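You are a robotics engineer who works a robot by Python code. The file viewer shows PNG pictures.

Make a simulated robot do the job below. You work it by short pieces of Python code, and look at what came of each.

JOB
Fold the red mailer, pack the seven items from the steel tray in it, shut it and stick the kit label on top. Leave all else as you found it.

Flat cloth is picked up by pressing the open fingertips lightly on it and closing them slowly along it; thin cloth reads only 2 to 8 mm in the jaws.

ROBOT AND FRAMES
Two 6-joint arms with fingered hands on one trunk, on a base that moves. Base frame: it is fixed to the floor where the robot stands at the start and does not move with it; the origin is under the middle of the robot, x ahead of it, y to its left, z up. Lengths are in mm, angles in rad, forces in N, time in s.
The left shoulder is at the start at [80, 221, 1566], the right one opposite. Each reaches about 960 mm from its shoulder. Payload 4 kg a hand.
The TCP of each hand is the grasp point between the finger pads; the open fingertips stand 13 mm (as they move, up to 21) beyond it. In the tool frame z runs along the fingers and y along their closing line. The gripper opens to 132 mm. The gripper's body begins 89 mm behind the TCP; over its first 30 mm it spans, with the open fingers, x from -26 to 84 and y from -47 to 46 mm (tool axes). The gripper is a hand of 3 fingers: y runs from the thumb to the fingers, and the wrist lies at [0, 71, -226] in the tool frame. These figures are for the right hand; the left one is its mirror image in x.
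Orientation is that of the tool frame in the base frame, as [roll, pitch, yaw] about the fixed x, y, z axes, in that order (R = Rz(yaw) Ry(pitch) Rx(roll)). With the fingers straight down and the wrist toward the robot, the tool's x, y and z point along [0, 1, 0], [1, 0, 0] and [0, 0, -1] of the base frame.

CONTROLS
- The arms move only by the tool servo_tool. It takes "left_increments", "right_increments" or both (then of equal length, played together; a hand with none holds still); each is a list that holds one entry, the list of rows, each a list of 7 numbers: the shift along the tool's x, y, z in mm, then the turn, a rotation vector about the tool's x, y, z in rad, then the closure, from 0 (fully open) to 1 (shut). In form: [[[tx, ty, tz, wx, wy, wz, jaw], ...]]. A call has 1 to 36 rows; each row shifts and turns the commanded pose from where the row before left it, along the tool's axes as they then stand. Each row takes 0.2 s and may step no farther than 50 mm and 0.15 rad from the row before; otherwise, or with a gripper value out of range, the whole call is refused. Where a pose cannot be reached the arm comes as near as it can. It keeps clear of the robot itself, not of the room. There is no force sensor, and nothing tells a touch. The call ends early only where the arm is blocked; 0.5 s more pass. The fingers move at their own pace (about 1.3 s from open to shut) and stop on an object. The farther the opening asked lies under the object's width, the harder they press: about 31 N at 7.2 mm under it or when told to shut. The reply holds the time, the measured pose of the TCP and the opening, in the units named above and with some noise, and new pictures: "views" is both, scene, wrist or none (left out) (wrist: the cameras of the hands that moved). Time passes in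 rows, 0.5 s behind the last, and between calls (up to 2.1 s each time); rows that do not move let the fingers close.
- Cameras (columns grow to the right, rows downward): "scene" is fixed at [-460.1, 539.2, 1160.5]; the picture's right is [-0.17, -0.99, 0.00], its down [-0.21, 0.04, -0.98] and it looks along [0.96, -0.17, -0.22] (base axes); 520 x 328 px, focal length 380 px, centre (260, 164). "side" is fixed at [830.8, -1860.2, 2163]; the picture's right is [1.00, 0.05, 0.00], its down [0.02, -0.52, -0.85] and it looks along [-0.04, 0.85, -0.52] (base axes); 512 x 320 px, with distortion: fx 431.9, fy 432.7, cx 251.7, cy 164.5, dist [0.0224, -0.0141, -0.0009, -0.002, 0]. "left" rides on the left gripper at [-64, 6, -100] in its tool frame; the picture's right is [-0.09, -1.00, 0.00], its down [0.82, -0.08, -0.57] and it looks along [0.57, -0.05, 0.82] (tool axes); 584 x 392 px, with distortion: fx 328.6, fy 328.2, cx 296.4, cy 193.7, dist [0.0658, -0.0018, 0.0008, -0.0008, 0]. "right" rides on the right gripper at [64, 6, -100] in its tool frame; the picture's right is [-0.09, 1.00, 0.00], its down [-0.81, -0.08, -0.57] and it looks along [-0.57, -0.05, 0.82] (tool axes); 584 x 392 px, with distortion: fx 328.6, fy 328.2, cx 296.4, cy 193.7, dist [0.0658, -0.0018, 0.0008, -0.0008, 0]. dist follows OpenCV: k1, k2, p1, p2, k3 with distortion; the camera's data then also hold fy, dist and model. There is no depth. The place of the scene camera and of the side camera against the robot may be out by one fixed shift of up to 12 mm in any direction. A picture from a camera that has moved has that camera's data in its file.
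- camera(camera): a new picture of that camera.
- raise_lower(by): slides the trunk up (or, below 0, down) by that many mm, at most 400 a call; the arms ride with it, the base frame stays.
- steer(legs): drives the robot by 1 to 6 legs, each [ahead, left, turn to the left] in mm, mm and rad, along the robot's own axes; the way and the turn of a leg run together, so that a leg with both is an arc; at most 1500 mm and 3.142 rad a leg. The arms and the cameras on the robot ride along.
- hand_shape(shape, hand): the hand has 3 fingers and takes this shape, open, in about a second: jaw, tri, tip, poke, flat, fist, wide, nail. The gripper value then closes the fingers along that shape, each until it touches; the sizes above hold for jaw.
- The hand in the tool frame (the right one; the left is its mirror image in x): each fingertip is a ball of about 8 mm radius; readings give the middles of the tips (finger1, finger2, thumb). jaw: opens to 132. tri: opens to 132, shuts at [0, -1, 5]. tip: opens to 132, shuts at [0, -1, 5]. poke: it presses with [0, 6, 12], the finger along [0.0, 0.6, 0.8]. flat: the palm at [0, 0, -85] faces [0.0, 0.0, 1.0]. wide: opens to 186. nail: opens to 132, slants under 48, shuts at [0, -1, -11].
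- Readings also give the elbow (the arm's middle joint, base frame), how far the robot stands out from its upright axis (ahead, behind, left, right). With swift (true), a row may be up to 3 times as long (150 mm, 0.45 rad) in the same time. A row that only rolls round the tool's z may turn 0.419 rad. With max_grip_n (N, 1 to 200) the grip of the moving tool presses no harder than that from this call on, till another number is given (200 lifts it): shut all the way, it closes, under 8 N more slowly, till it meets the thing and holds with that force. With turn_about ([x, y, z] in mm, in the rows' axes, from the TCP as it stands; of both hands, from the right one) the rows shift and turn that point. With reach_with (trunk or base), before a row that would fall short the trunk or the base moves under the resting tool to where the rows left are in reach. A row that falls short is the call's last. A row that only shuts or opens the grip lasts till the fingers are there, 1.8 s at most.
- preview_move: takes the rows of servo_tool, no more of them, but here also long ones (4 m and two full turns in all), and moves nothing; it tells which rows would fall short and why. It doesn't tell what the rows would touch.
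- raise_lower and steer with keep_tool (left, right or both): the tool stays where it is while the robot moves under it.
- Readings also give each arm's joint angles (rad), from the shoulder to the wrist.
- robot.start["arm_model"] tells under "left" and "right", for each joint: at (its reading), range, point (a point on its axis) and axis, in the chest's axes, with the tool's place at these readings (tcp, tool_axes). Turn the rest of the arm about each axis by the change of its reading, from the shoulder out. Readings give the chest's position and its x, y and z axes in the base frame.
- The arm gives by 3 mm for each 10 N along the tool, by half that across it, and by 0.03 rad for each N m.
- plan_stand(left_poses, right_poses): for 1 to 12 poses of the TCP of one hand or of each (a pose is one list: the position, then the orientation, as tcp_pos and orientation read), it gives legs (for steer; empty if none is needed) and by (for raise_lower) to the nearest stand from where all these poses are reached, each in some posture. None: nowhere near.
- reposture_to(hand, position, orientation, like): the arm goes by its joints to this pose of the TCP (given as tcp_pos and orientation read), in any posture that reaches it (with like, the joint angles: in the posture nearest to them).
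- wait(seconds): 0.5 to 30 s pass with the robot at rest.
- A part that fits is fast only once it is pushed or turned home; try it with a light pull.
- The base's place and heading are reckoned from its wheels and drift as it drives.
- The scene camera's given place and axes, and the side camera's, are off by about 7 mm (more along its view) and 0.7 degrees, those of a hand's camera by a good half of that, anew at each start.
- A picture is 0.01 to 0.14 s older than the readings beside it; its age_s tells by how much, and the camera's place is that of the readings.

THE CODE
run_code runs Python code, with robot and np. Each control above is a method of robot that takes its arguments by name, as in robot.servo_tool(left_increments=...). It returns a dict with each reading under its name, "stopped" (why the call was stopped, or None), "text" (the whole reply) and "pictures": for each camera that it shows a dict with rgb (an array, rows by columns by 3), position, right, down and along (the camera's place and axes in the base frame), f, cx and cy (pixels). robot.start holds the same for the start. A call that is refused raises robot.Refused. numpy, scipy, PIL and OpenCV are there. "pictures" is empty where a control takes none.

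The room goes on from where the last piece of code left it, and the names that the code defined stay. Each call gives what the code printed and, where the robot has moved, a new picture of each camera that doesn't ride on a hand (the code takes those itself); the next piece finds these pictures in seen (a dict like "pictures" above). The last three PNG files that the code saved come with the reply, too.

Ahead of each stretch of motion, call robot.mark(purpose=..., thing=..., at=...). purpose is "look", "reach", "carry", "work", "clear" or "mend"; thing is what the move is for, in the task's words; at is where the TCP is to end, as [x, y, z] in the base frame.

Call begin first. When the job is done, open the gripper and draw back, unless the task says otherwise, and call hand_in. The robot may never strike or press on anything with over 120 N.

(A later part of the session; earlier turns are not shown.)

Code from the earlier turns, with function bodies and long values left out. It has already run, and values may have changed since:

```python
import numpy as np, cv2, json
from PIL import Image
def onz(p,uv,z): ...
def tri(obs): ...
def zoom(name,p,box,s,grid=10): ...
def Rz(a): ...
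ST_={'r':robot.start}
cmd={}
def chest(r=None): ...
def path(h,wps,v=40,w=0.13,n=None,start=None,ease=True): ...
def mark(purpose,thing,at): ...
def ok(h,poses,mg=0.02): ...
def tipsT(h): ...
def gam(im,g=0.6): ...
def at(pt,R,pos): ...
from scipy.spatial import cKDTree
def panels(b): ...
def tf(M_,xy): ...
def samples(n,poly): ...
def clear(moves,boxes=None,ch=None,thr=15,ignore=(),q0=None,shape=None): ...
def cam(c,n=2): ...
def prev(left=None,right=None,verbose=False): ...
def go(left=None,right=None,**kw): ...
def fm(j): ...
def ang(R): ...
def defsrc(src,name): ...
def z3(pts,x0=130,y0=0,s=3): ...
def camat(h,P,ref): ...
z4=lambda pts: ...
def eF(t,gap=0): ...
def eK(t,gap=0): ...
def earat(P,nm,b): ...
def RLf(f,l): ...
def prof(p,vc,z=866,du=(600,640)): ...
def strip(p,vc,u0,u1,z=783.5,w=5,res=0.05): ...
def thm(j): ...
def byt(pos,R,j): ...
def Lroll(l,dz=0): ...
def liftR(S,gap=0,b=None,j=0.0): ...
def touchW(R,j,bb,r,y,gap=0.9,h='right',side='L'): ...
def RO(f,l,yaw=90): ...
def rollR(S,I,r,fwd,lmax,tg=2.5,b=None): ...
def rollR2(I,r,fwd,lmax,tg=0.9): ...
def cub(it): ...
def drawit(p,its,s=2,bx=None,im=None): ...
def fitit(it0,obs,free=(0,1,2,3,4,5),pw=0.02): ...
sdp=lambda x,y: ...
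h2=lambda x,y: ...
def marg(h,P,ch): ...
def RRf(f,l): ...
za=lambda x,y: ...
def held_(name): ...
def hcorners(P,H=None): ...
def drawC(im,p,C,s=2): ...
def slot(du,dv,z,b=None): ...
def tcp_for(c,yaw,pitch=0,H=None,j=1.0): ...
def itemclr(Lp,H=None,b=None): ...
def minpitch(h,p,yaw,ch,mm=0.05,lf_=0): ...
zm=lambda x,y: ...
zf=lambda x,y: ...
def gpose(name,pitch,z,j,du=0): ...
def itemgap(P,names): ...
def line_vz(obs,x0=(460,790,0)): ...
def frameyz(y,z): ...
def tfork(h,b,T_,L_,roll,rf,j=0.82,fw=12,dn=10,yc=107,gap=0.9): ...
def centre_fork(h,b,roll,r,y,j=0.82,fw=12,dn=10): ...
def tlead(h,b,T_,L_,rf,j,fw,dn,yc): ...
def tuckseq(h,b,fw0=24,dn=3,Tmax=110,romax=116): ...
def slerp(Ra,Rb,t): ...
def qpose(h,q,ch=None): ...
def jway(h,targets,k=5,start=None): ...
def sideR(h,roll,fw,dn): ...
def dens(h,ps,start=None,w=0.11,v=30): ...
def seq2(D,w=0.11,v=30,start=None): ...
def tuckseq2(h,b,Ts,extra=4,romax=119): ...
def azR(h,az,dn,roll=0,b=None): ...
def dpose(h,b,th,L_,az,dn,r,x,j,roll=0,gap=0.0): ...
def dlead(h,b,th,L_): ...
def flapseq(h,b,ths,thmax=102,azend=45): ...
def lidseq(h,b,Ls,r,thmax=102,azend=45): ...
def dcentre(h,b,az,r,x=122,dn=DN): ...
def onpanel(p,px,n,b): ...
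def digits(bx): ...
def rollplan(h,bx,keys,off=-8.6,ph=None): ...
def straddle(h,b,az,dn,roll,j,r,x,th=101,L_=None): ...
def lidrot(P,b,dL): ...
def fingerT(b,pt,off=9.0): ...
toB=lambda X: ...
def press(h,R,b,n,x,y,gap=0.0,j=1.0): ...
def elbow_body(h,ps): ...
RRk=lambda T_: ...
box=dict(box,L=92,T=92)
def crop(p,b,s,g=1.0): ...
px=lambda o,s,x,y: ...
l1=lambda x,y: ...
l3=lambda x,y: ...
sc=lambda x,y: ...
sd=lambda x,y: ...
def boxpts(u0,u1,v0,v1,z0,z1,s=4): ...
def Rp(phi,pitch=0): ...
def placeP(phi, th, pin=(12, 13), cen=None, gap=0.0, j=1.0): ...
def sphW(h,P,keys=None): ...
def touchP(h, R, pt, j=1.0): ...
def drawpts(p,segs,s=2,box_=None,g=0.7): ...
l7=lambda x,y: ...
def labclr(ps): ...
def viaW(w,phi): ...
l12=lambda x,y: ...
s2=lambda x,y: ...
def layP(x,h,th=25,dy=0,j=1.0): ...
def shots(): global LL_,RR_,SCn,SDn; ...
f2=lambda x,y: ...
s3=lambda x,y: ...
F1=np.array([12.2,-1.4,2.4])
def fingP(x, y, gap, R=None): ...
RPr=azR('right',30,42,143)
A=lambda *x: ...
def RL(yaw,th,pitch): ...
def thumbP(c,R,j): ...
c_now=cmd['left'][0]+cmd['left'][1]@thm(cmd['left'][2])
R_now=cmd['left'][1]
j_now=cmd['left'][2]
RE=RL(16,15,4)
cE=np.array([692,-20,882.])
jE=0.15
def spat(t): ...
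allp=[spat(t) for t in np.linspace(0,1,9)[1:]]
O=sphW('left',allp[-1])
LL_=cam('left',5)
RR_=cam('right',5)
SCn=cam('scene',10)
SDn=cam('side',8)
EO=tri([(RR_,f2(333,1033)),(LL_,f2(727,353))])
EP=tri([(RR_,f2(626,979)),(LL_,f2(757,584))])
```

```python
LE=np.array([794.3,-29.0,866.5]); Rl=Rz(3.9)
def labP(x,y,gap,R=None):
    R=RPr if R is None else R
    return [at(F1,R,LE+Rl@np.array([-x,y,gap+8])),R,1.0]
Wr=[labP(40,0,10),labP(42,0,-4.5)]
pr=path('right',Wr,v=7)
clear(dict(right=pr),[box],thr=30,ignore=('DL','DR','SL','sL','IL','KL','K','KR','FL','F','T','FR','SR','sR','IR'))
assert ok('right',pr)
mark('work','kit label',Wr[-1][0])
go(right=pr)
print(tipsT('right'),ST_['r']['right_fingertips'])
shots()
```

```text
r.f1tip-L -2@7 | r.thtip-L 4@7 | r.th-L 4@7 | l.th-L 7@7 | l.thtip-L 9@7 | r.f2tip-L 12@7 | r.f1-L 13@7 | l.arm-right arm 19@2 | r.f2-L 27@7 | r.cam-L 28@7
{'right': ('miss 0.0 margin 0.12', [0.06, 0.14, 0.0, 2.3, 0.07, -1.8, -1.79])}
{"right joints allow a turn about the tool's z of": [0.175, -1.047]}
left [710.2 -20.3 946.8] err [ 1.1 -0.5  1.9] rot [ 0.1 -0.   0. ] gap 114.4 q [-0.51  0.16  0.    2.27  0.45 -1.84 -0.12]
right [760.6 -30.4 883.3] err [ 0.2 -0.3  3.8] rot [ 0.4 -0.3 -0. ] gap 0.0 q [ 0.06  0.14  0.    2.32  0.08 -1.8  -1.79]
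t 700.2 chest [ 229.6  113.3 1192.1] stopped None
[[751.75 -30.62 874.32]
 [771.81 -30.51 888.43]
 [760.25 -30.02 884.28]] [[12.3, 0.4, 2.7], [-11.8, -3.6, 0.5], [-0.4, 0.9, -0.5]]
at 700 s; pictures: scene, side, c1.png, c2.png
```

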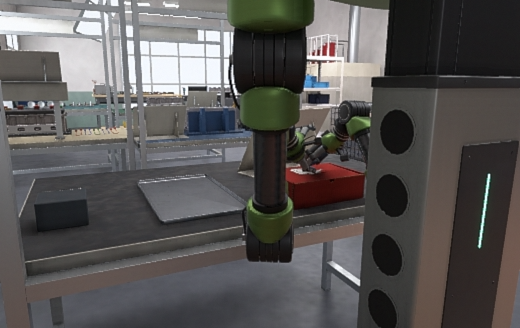

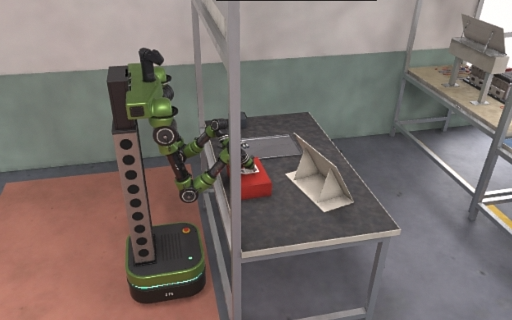

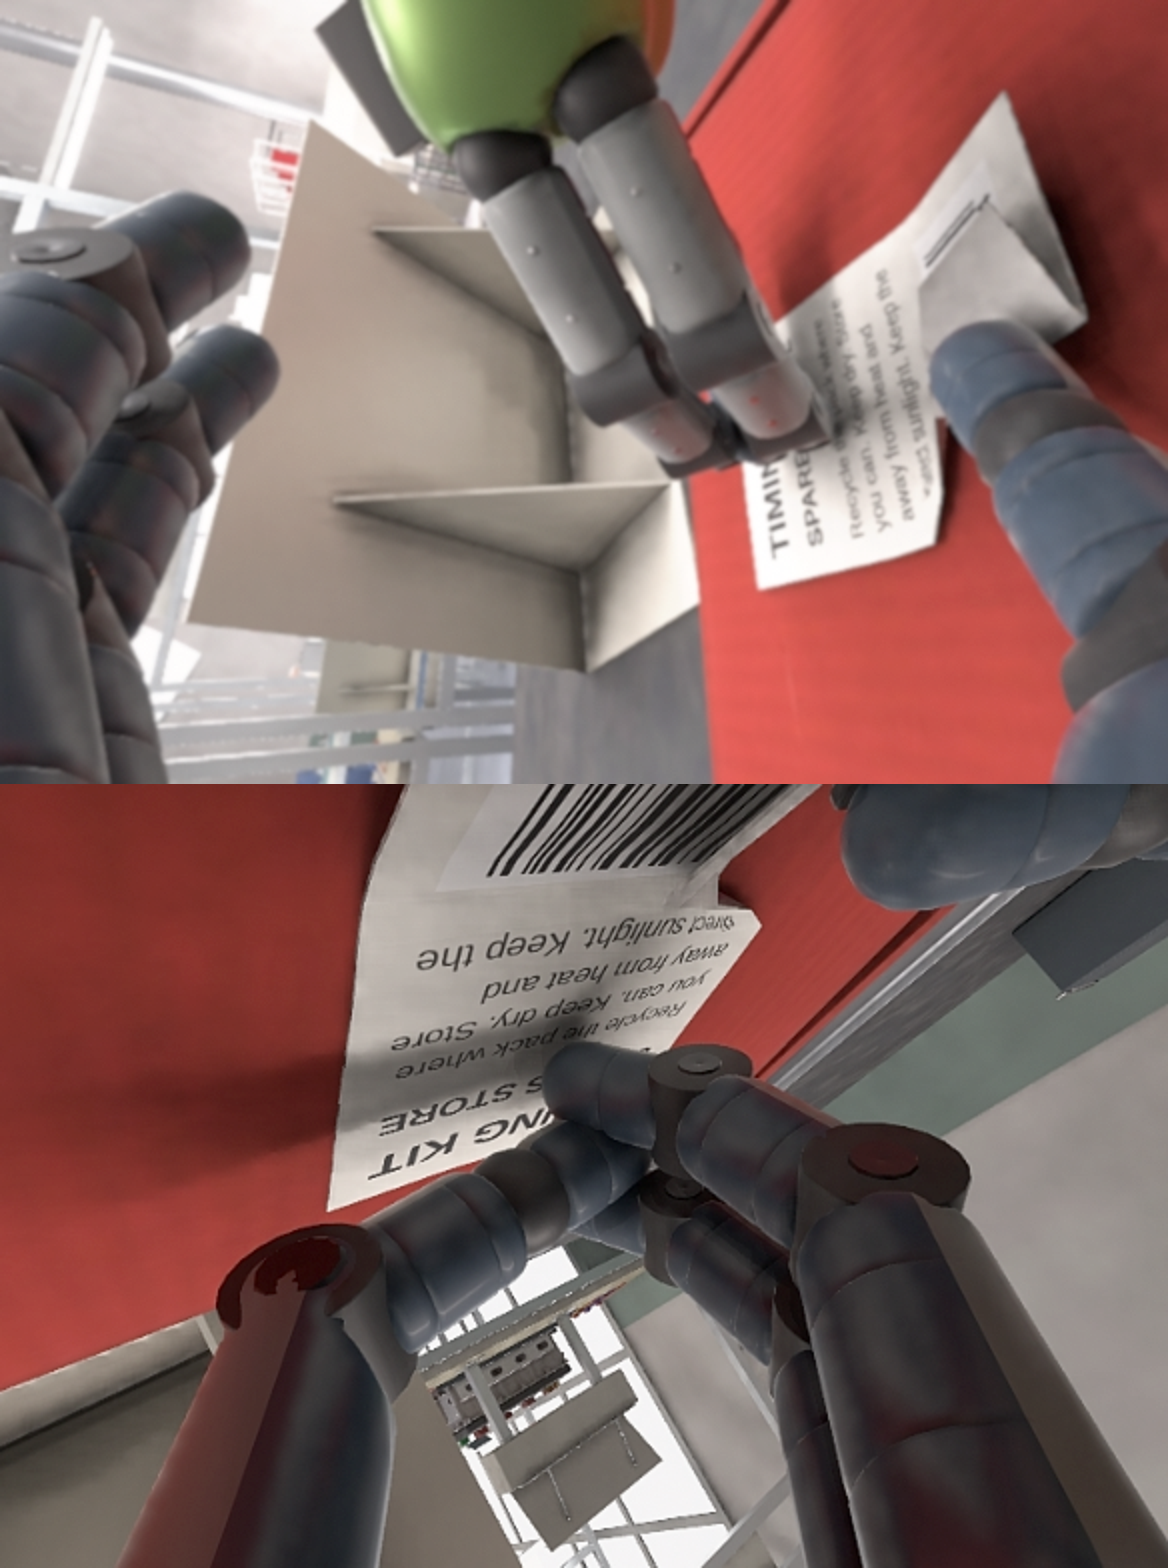

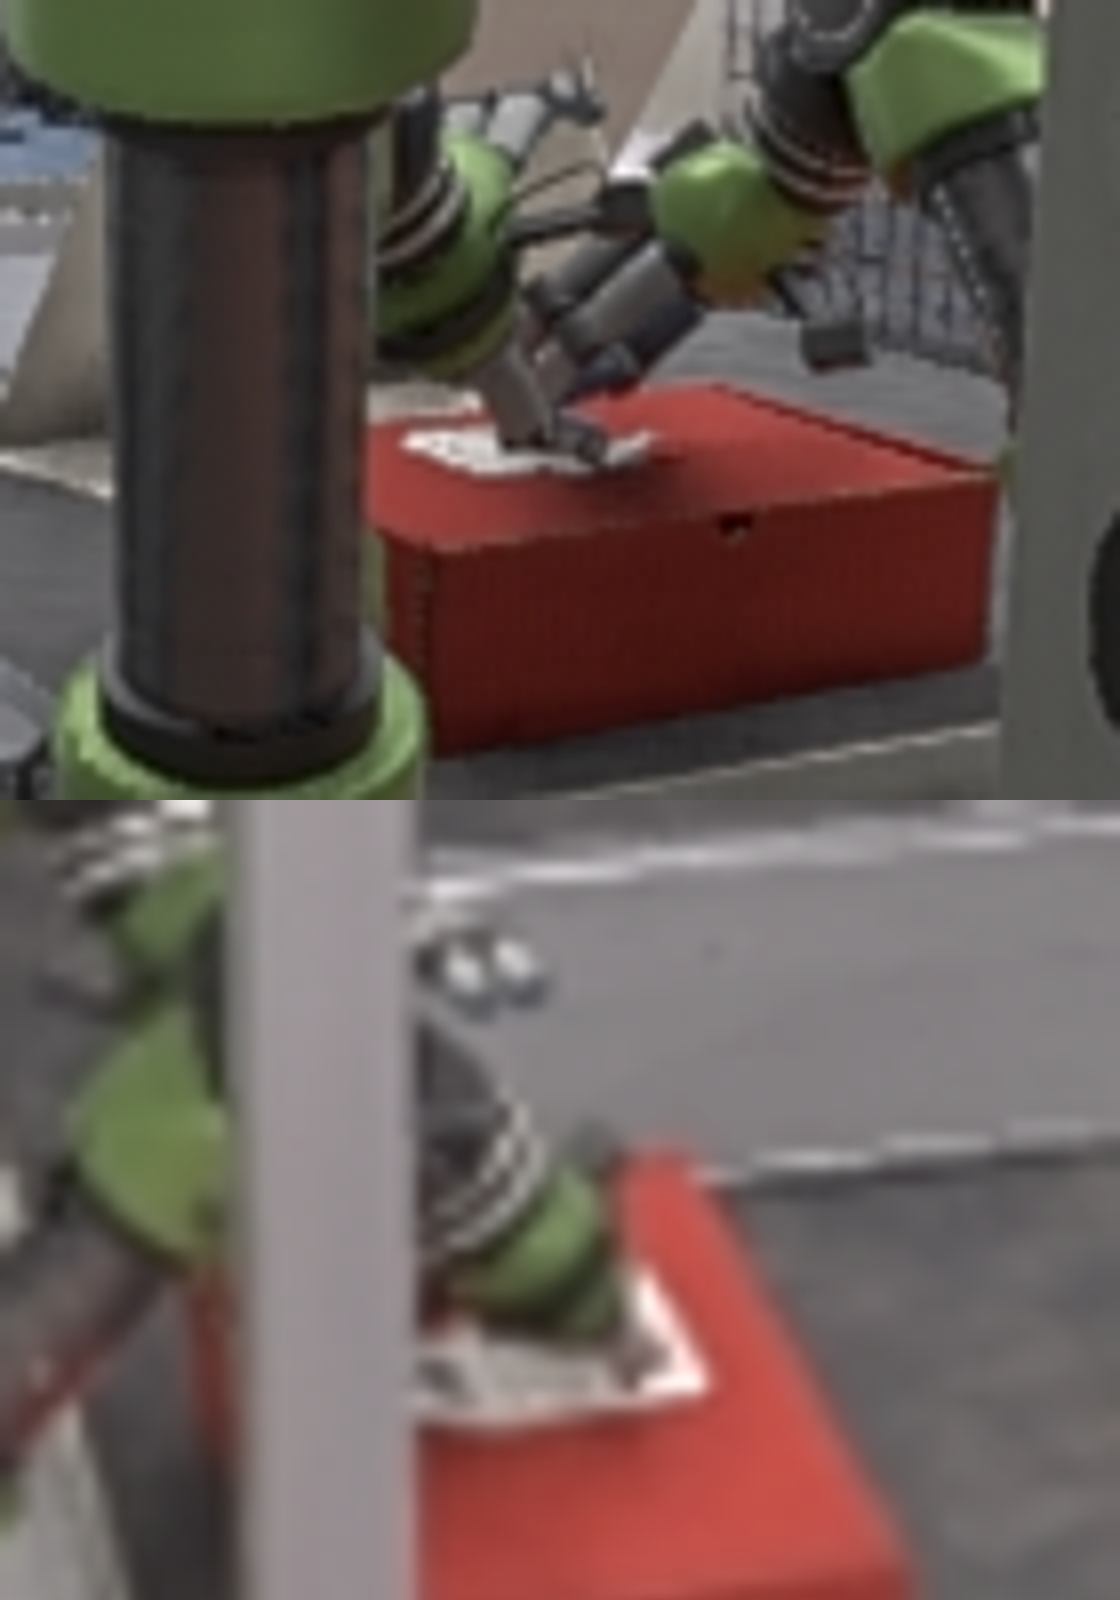

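```python
R_now=cmd['left'][1]; j_now=cmd['left'][2]
def tp_(c,R=None,j=None): return thumbP(np.array(c,float),R_now if R is None else R,j_now if j is None else j)
Wl=[tp_((688,-6,888)),tp_((676,8,889),RL(14,12,2)),tp_((660,18,889),RL(12,10,0))]
pl=path('left',Wl,v=6)
print(len(pl),ok('left',pl),elbow_body('left',pl)); clear(dict(left=pl),[box],thr=25,ignore=('DL','SL','sL','IL','KL','K','KR','DR','sR','IR','FR','SR'))
k=7; print([ (P[0]+P[1]@thm(P[2])).round().tolist() for P in pl])
assert ok('left',pl)
mark('clear','kit label',pl[-1][0])
go(left=pl[:k])
print(tipsT('left')[2])
shots()
```

```text
12 True [94, 95, 94, 92, 88, 83, 79, 75, 71, 68, 64, 63]
r.f1tip-L -2@0 | r.thtip-L 4@11 | r.th-L 4@0 | l.th-L 8@0 | l.thtip-L 10@0 | l.th-T 11@11 | l.th-F 12@11 | r.f2tip-L 12@11 | l.thtip-T 13@11 | r.f1-L 13@11 | l.thtip-F 15@11 | l.arm-right arm 21@1
{'left': ('miss 0.0 margin 0.15', [-0.42, -0.02, 0.0, 2.41, 0.53, -1.73, -0.29])}
[[692.0, -17.0, 883.0], [690.0, -12.0, 886.0], [689.0, -7.0, 888.0], [687.0, -3.0, 888.0], [684.0, 0.0, 889.0], [681.0, 4.0, 889.0], [677.0, 7.0, 889.0], [674.0, 10.0, 889.0], [670.0, 12.0, 889.0], [666.0, 15.0, 889.0], [662.0, 17.0, 889.0], [660.0, 18.0, 889.0]]
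{"left joints allow a turn about the tool's z of": [2.618, -3.491]}
left [691.8   8.2 954.2] err [ 1.2 -0.3  1.3] rot [0.1 0.1 0.1] gap 114.5 q [-0.45  0.07  0.    2.37  0.49 -1.82 -0.19]
right [760.7 -30.5 883.3] err [ 0.3 -0.5  3.8] rot [ 0.2 -0.3 -0. ] gap 0.0 q [ 0.06  0.14  0.    2.32  0.08 -1.81 -1.79]
t 702.6 chest [ 229.5  113.5 1192. ] stopped None
[678.39   6.8  889.89]
at 703 s; pictures: scene, side, c1.png, c2.png
```

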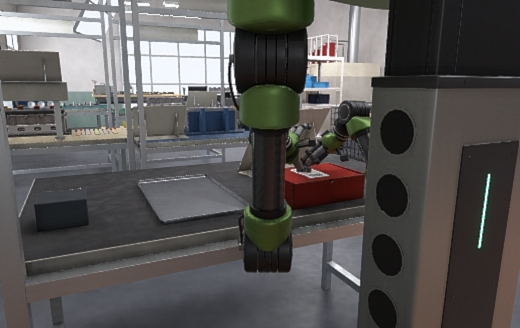

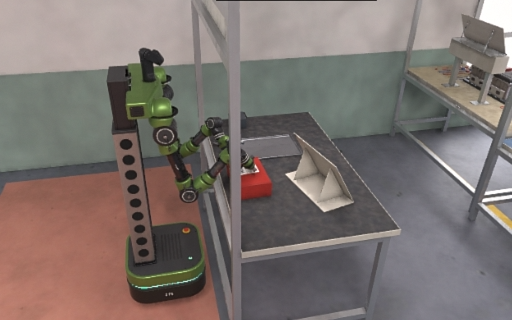

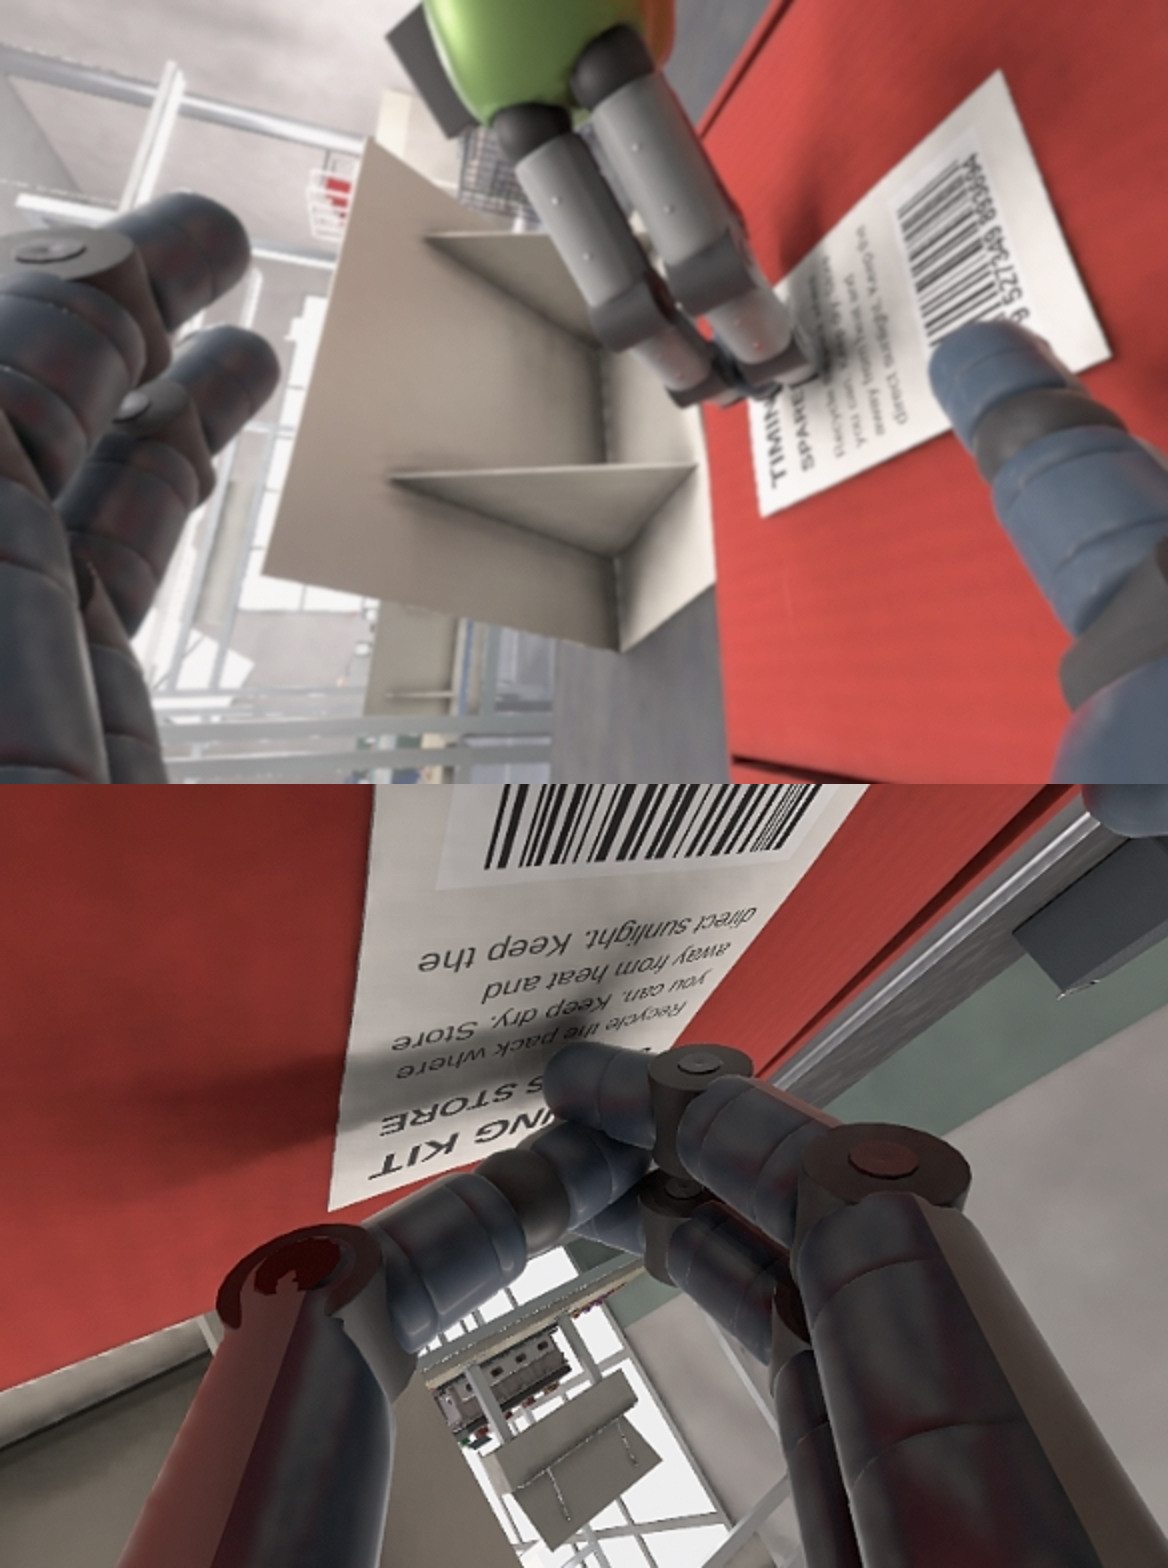

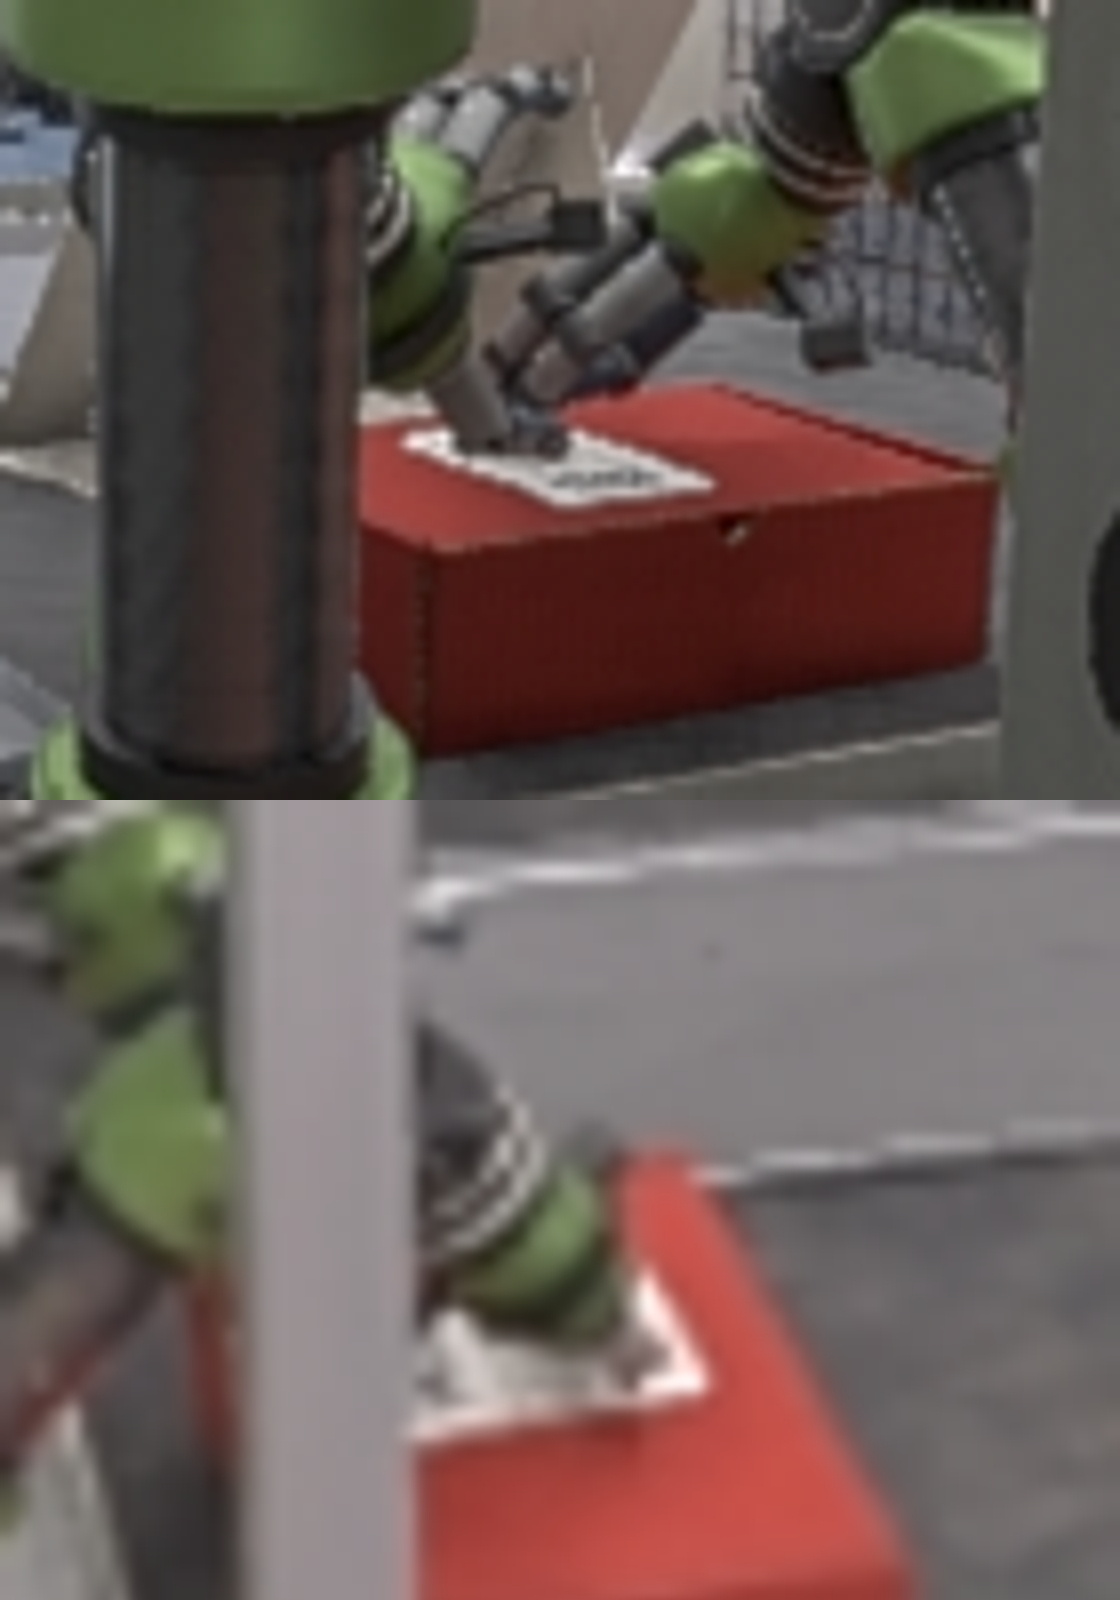

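```python
Q={n:onz(LL_,f2(*q),866.3) for n,q in (('HO',(999,70)),('HP',(1112,357)),('EP',(761,517)))}; Q['EO']=onz(RR_,f2(328,1211),866.3)
for n in Q: print(n,Q[n].round(1))
cen=np.mean(list(Q.values()),0); ax=(Q['EO']+Q['EP']-Q['HO']-Q['HP'])/2; print(cen,np.linalg.norm(ax),np.degrees(np.arctan2(ax[1],ax[0])))
Rl=Rz(np.degrees(np.arctan2(ax[1],ax[0]))); LE=cen+Rl@[57,0,0]; LE[2]=866.3
print('text line, barcode top',[((onz(RR_,f2(*q),866.3)-LE)@Rl).round() for q in ((690,925),(720,855))])
dabs=[(19,0),(19,-26),(56,-26),(95,-26),(95,0),(95,26),(58,26),(19,26)]
dabs=[(57,26),(19,26),(19,0),(19,-26),(57,-26),(95,-26),(95,0),(95,26)]
def dabrows(pts,start):
    out=[]; cur=start
    for x,y in pts:
        d=-4.5-1.5*(x>80)
        out+=[labP(cur[0],cur[1],6),labP((cur[0]+x)/2,(cur[1]+y)/2,10),labP(x,y,7),labP(x,y,1),labP(x,y,d),labP(x,y,d),labP(x,y,d)]; cur=(x,y)
    return out
pr=dabrows(dabs,(42,0))
RF=RL(40,0,0); LF=[np.array([735,135,985.]),RF,0.0]
pl=path('left',[[cmd['left'][0]+[4,35,14],slerp(cmd['left'][1],RF,0.3),0.1],LF],v=25)
print(len(pl),len(pr),ok('left',pl),ok('right',pr),min(elbow_body('right',pr[::3])),min(elbow_body('left',pl)))
clear(dict(left=pl,right=pr),[box],thr=25,ignore=('DL','SL','sL','IL','KL','K','KR','DR','sR','IR','FR','SR'))
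O=sphW('left',LF); X=np.vstack(list(O.values())); print('left to box',min((cKDTree(tf(M_,samples(k,poly))).query(X[:,:3])[0]-X[:,3]).min() for k,(M_,poly) in panels(box).items()))
```

```text
HO [679.8 -71.3 866.3]
HP [674.2   1.8 866.3]
EP [789.6   9.5 866.3]
EO [789.9 -70.  866.3]
[733.37 -32.51 866.3 ] 112.83989589574746 2.290799724507089
text line, barcode top [array([-68.,   9.,   0.]), array([-80.,   5.,   0.])]
7 56 True True 81 56
r.f1tip-L -4@55 | r.thtip-L 2@48 | r.th-L 2@39 | r.f2tip-L 10@55 | r.f1-L 11@55 | l.th-L 16@0 | l.thtip-L 18@0 | l.th-T 20@0 | l.th-F 21@0 | l.thtip-T 24@0
{'left': ('miss 0.0 margin 0.03', [-0.33, -0.08, 0.0, 2.54, 0.18, -1.59, -0.14]), 'right': ('miss 0.0 margin 0.09', [-0.01, 0.0, 0.0, 2.46, 0.03, -1.82, -1.75])}
left to box 55.43351179960868
at 703 s; pictures: none, as the robot has not moved
```

```python
best=None
for yaw in (12,20,30):
  for p in ((790,170,990),(770,190,990),(810,200,1000)):
    LF=[np.array(p,float),RL(yaw,0,0),0.0]; e,m,q=marg('left',LF,chest()); print(yaw,p,round(e),round(m,2))
LF=[np.array([800,190,990.]),RL(25,0,0),0.0]
pl=path('left',[[cmd['left'][0]+[10,45,14],slerp(cmd['left'][1],LF[1],0.3),0.1],LF],v=28)
dabs=[(19,0),(19,-26),(57,-26),(95,-26),(95,0),(95,26),(57,26),(19,26)]
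pr=dabrows(dabs,(42,0))
clear(dict(left=pl,right=pr),[box],thr=25,ignore=('DL','SL','sL','IL','KL','K','KR','DR','sR','IR','FR','SR'))
assert ok('left',pl) and ok('right',pr)
mark('work','kit label',pr[27][0])
go(left=pl,right=pr[:28])
print(tipsT('right')[0])
shots()
```

```text
12 (790, 170, 990) 0 0.18
12 (770, 190, 990) 0 0.14
12 (810, 200, 1000) 0 0.14
20 (790, 170, 990) 0 0.25
20 (770, 190, 990) 0 0.21
20 (810, 200, 1000) 0 0.2
30 (790, 170, 990) 0 0.21
30 (770, 190, 990) 0 0.15
30 (810, 200, 1000) 0 0.25
r.f1tip-L -4@41 | r.thtip-L 2@34 | r.th-L 2@25 | r.f2tip-L 10@41 | r.f1-L 11@41 | l.th-L 16@0 | l.thtip-L 18@0 | l.th-T 20@0 | l.th-F 22@0
{'left': ('miss 0.0 margin 0.13', [0.05, 0.14, 0.0, 2.29, 0.64, -1.74, -0.53]), 'right': ('miss 0.0 margin 0.09', [-0.02, 0.18, 0.0, 2.24, 0.02, -1.78, -1.74])}
{"left joints allow a turn about the tool's z of": [1.92, -3.84], "right joints allow a turn about the tool's z of": [0.175, -1.047]}
left [799.7 191.8 991.6] err [-0.3  1.8  1.6] rot [-0.1  0.2  0. ] gap 131.6 q [ 0.06  0.14  0.    2.31  0.65 -1.75 -0.53]
right [705.6 -57.9 881.3] err [1.2 0.4 3.5] rot [ 0.2 -0.3 -0. ] gap 0.0 q [ 0.17  0.01  0.    2.46  0.14 -1.84 -1.86]
t 708.4 chest [ 229.2  113.9 1192.2] stopped None
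[696.74 -58.1  872.33]
at 708 s; pictures: scene, side, c1.png, c2.png
```

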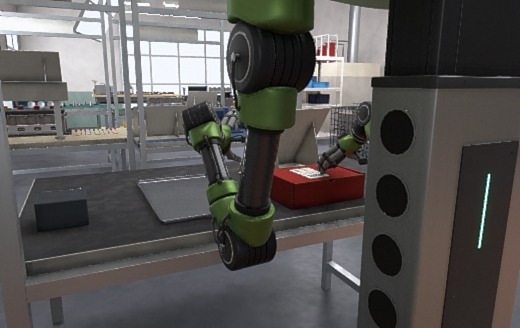

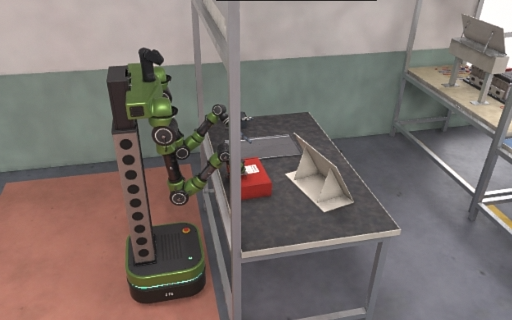

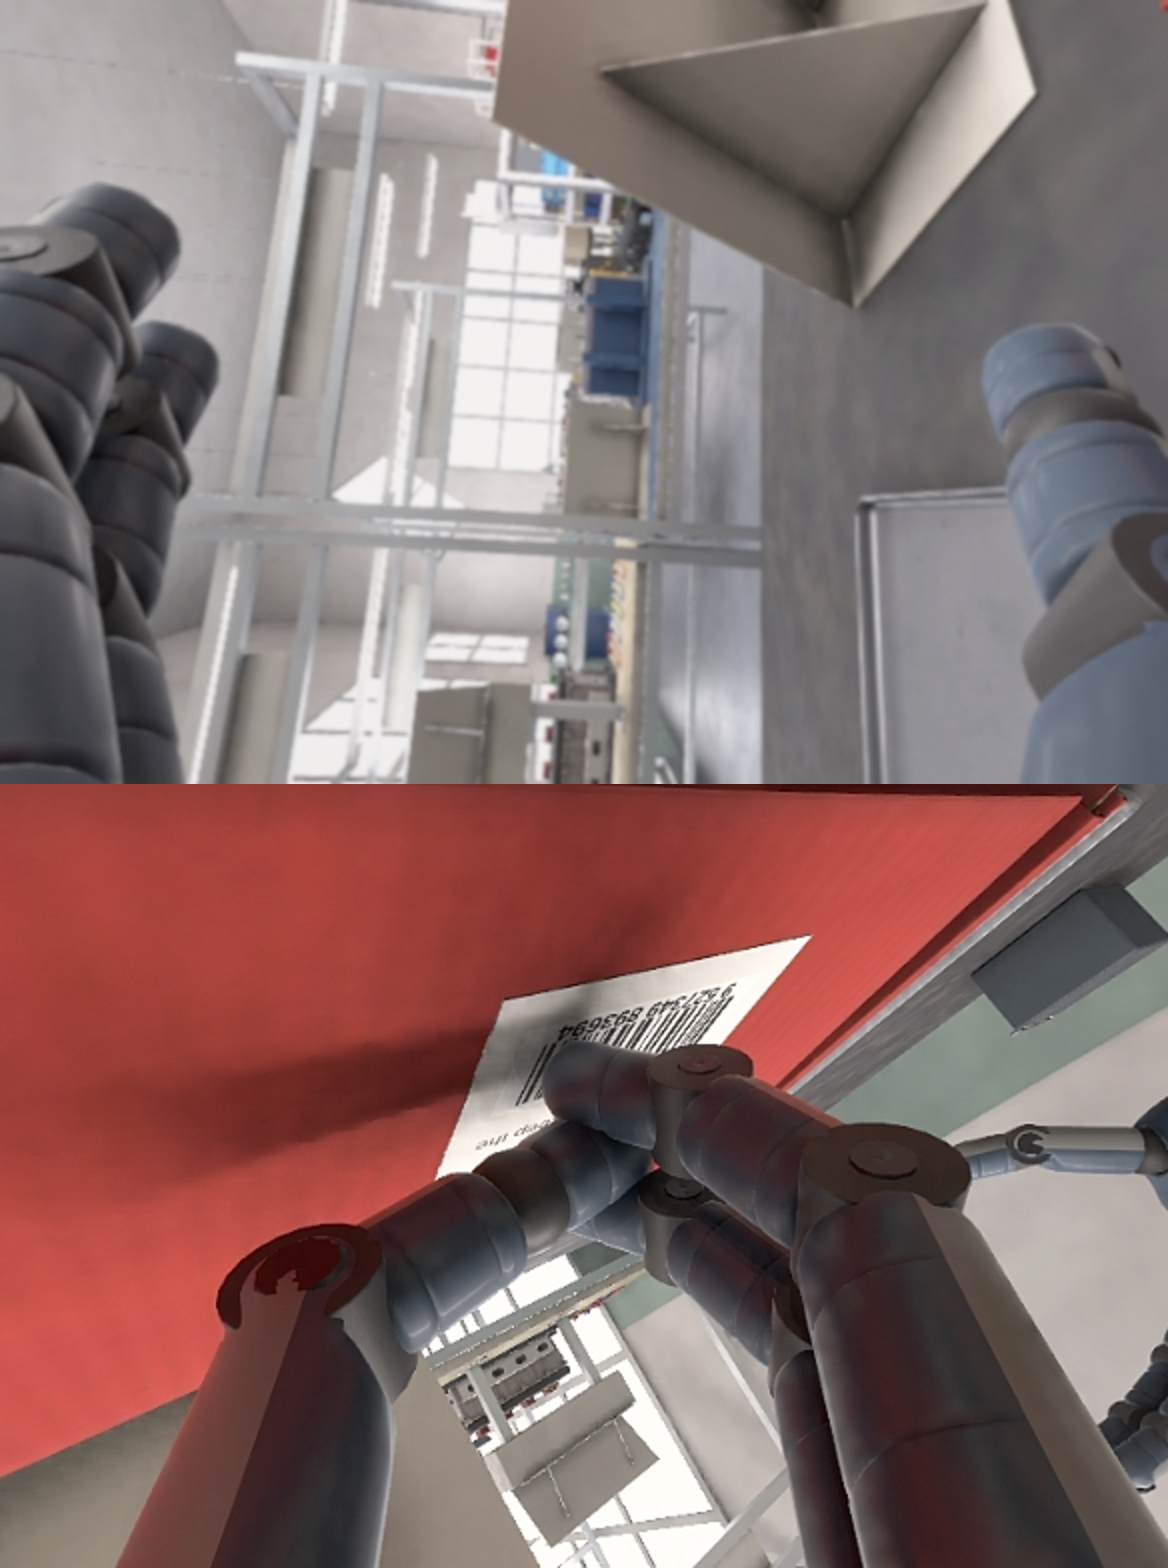

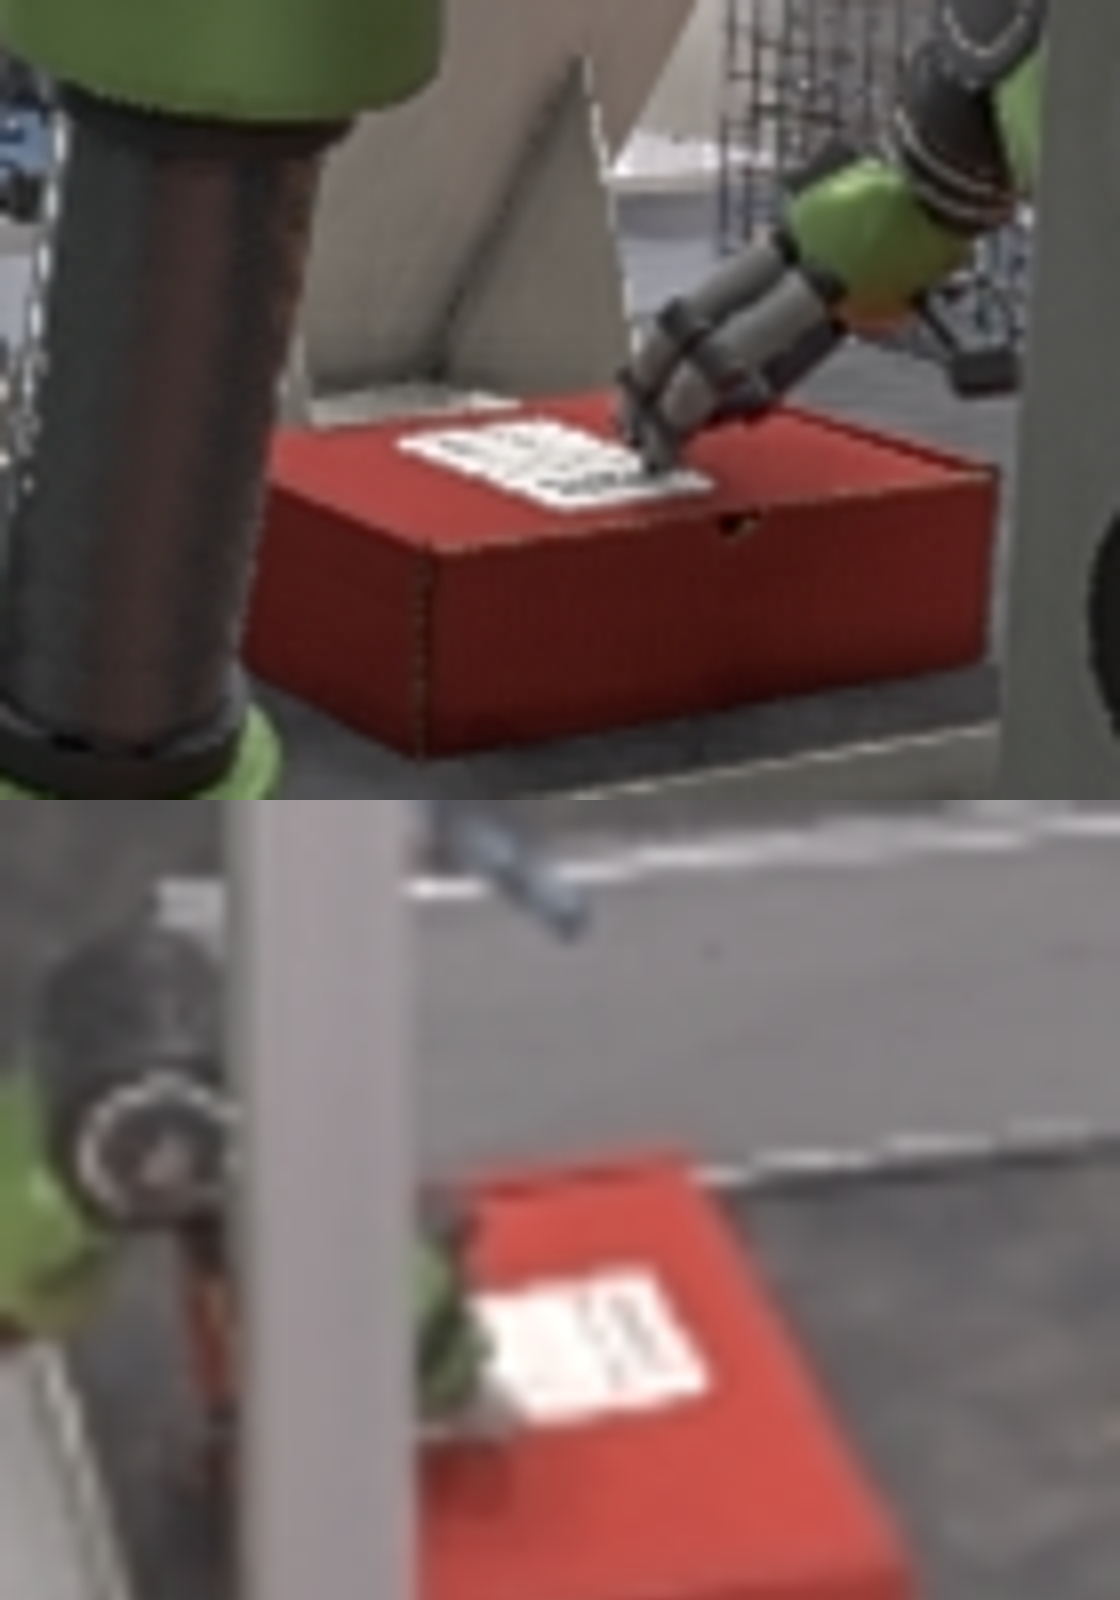

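```python
HOa=onz(RR_,f2(502,1001),864.5); HPa=onz(RR_,f2(811,936),864.5); print(HOa,HPa)
SC_a=SCn; SD_a=SDn
pr2=dabrows([(95,0),(95,26),(57,26),(24,26)],(95,-26))+[labP(24,26,-2.5),labP(19,26,-2.5),labP(13,26,-2.5),labP(8,26,-2.5)]
assert ok('right',pr2)
mark('work','kit label',pr2[-1][0])
go(right=pr2)
print(tipsT('right')[0],ST_['r']['right_fingertips'])
shots()
Image.fromarray(np.vstack([drawpts(RR_,[([Q['HO'],Q['HP'],Q['EP'],Q['EO']],(0,255,255))],2),np.hstack([crop(p,(235,155,275,185),14,0.8) for p in (SD_a,SDn)]+[np.zeros((420,48,3),np.uint8)])])).save('c3.png')
```

```text
[679.7 -79.4 864.5] [674.01  -7.82 864.5 ]
{"right joints allow a turn about the tool's z of": [0.349, -1.222]}
left [799.7 191.9 991.7] err [-0.3  1.9  1.7] rot [-0.1  0.2  0.1] gap 131.6 q [ 0.06  0.14  0.    2.31  0.65 -1.75 -0.53]
right [787.5  -1.7 884. ] err [-1.8  1.1  2.7] rot [0.3 0.1 0.2] gap 0.0 q [-0.02  0.2   0.    2.23  0.03 -1.79 -1.74]
t 715.1 chest [ 229.3  113.7 1192. ] stopped None
[778.62  -1.91 875.09] [[12.3, 0.4, 2.7], [-11.8, -3.6, 0.5], [-0.4, 0.9, -0.5]]
at 715 s; pictures: scene, side, c1.png, c2.png, c3.png
```

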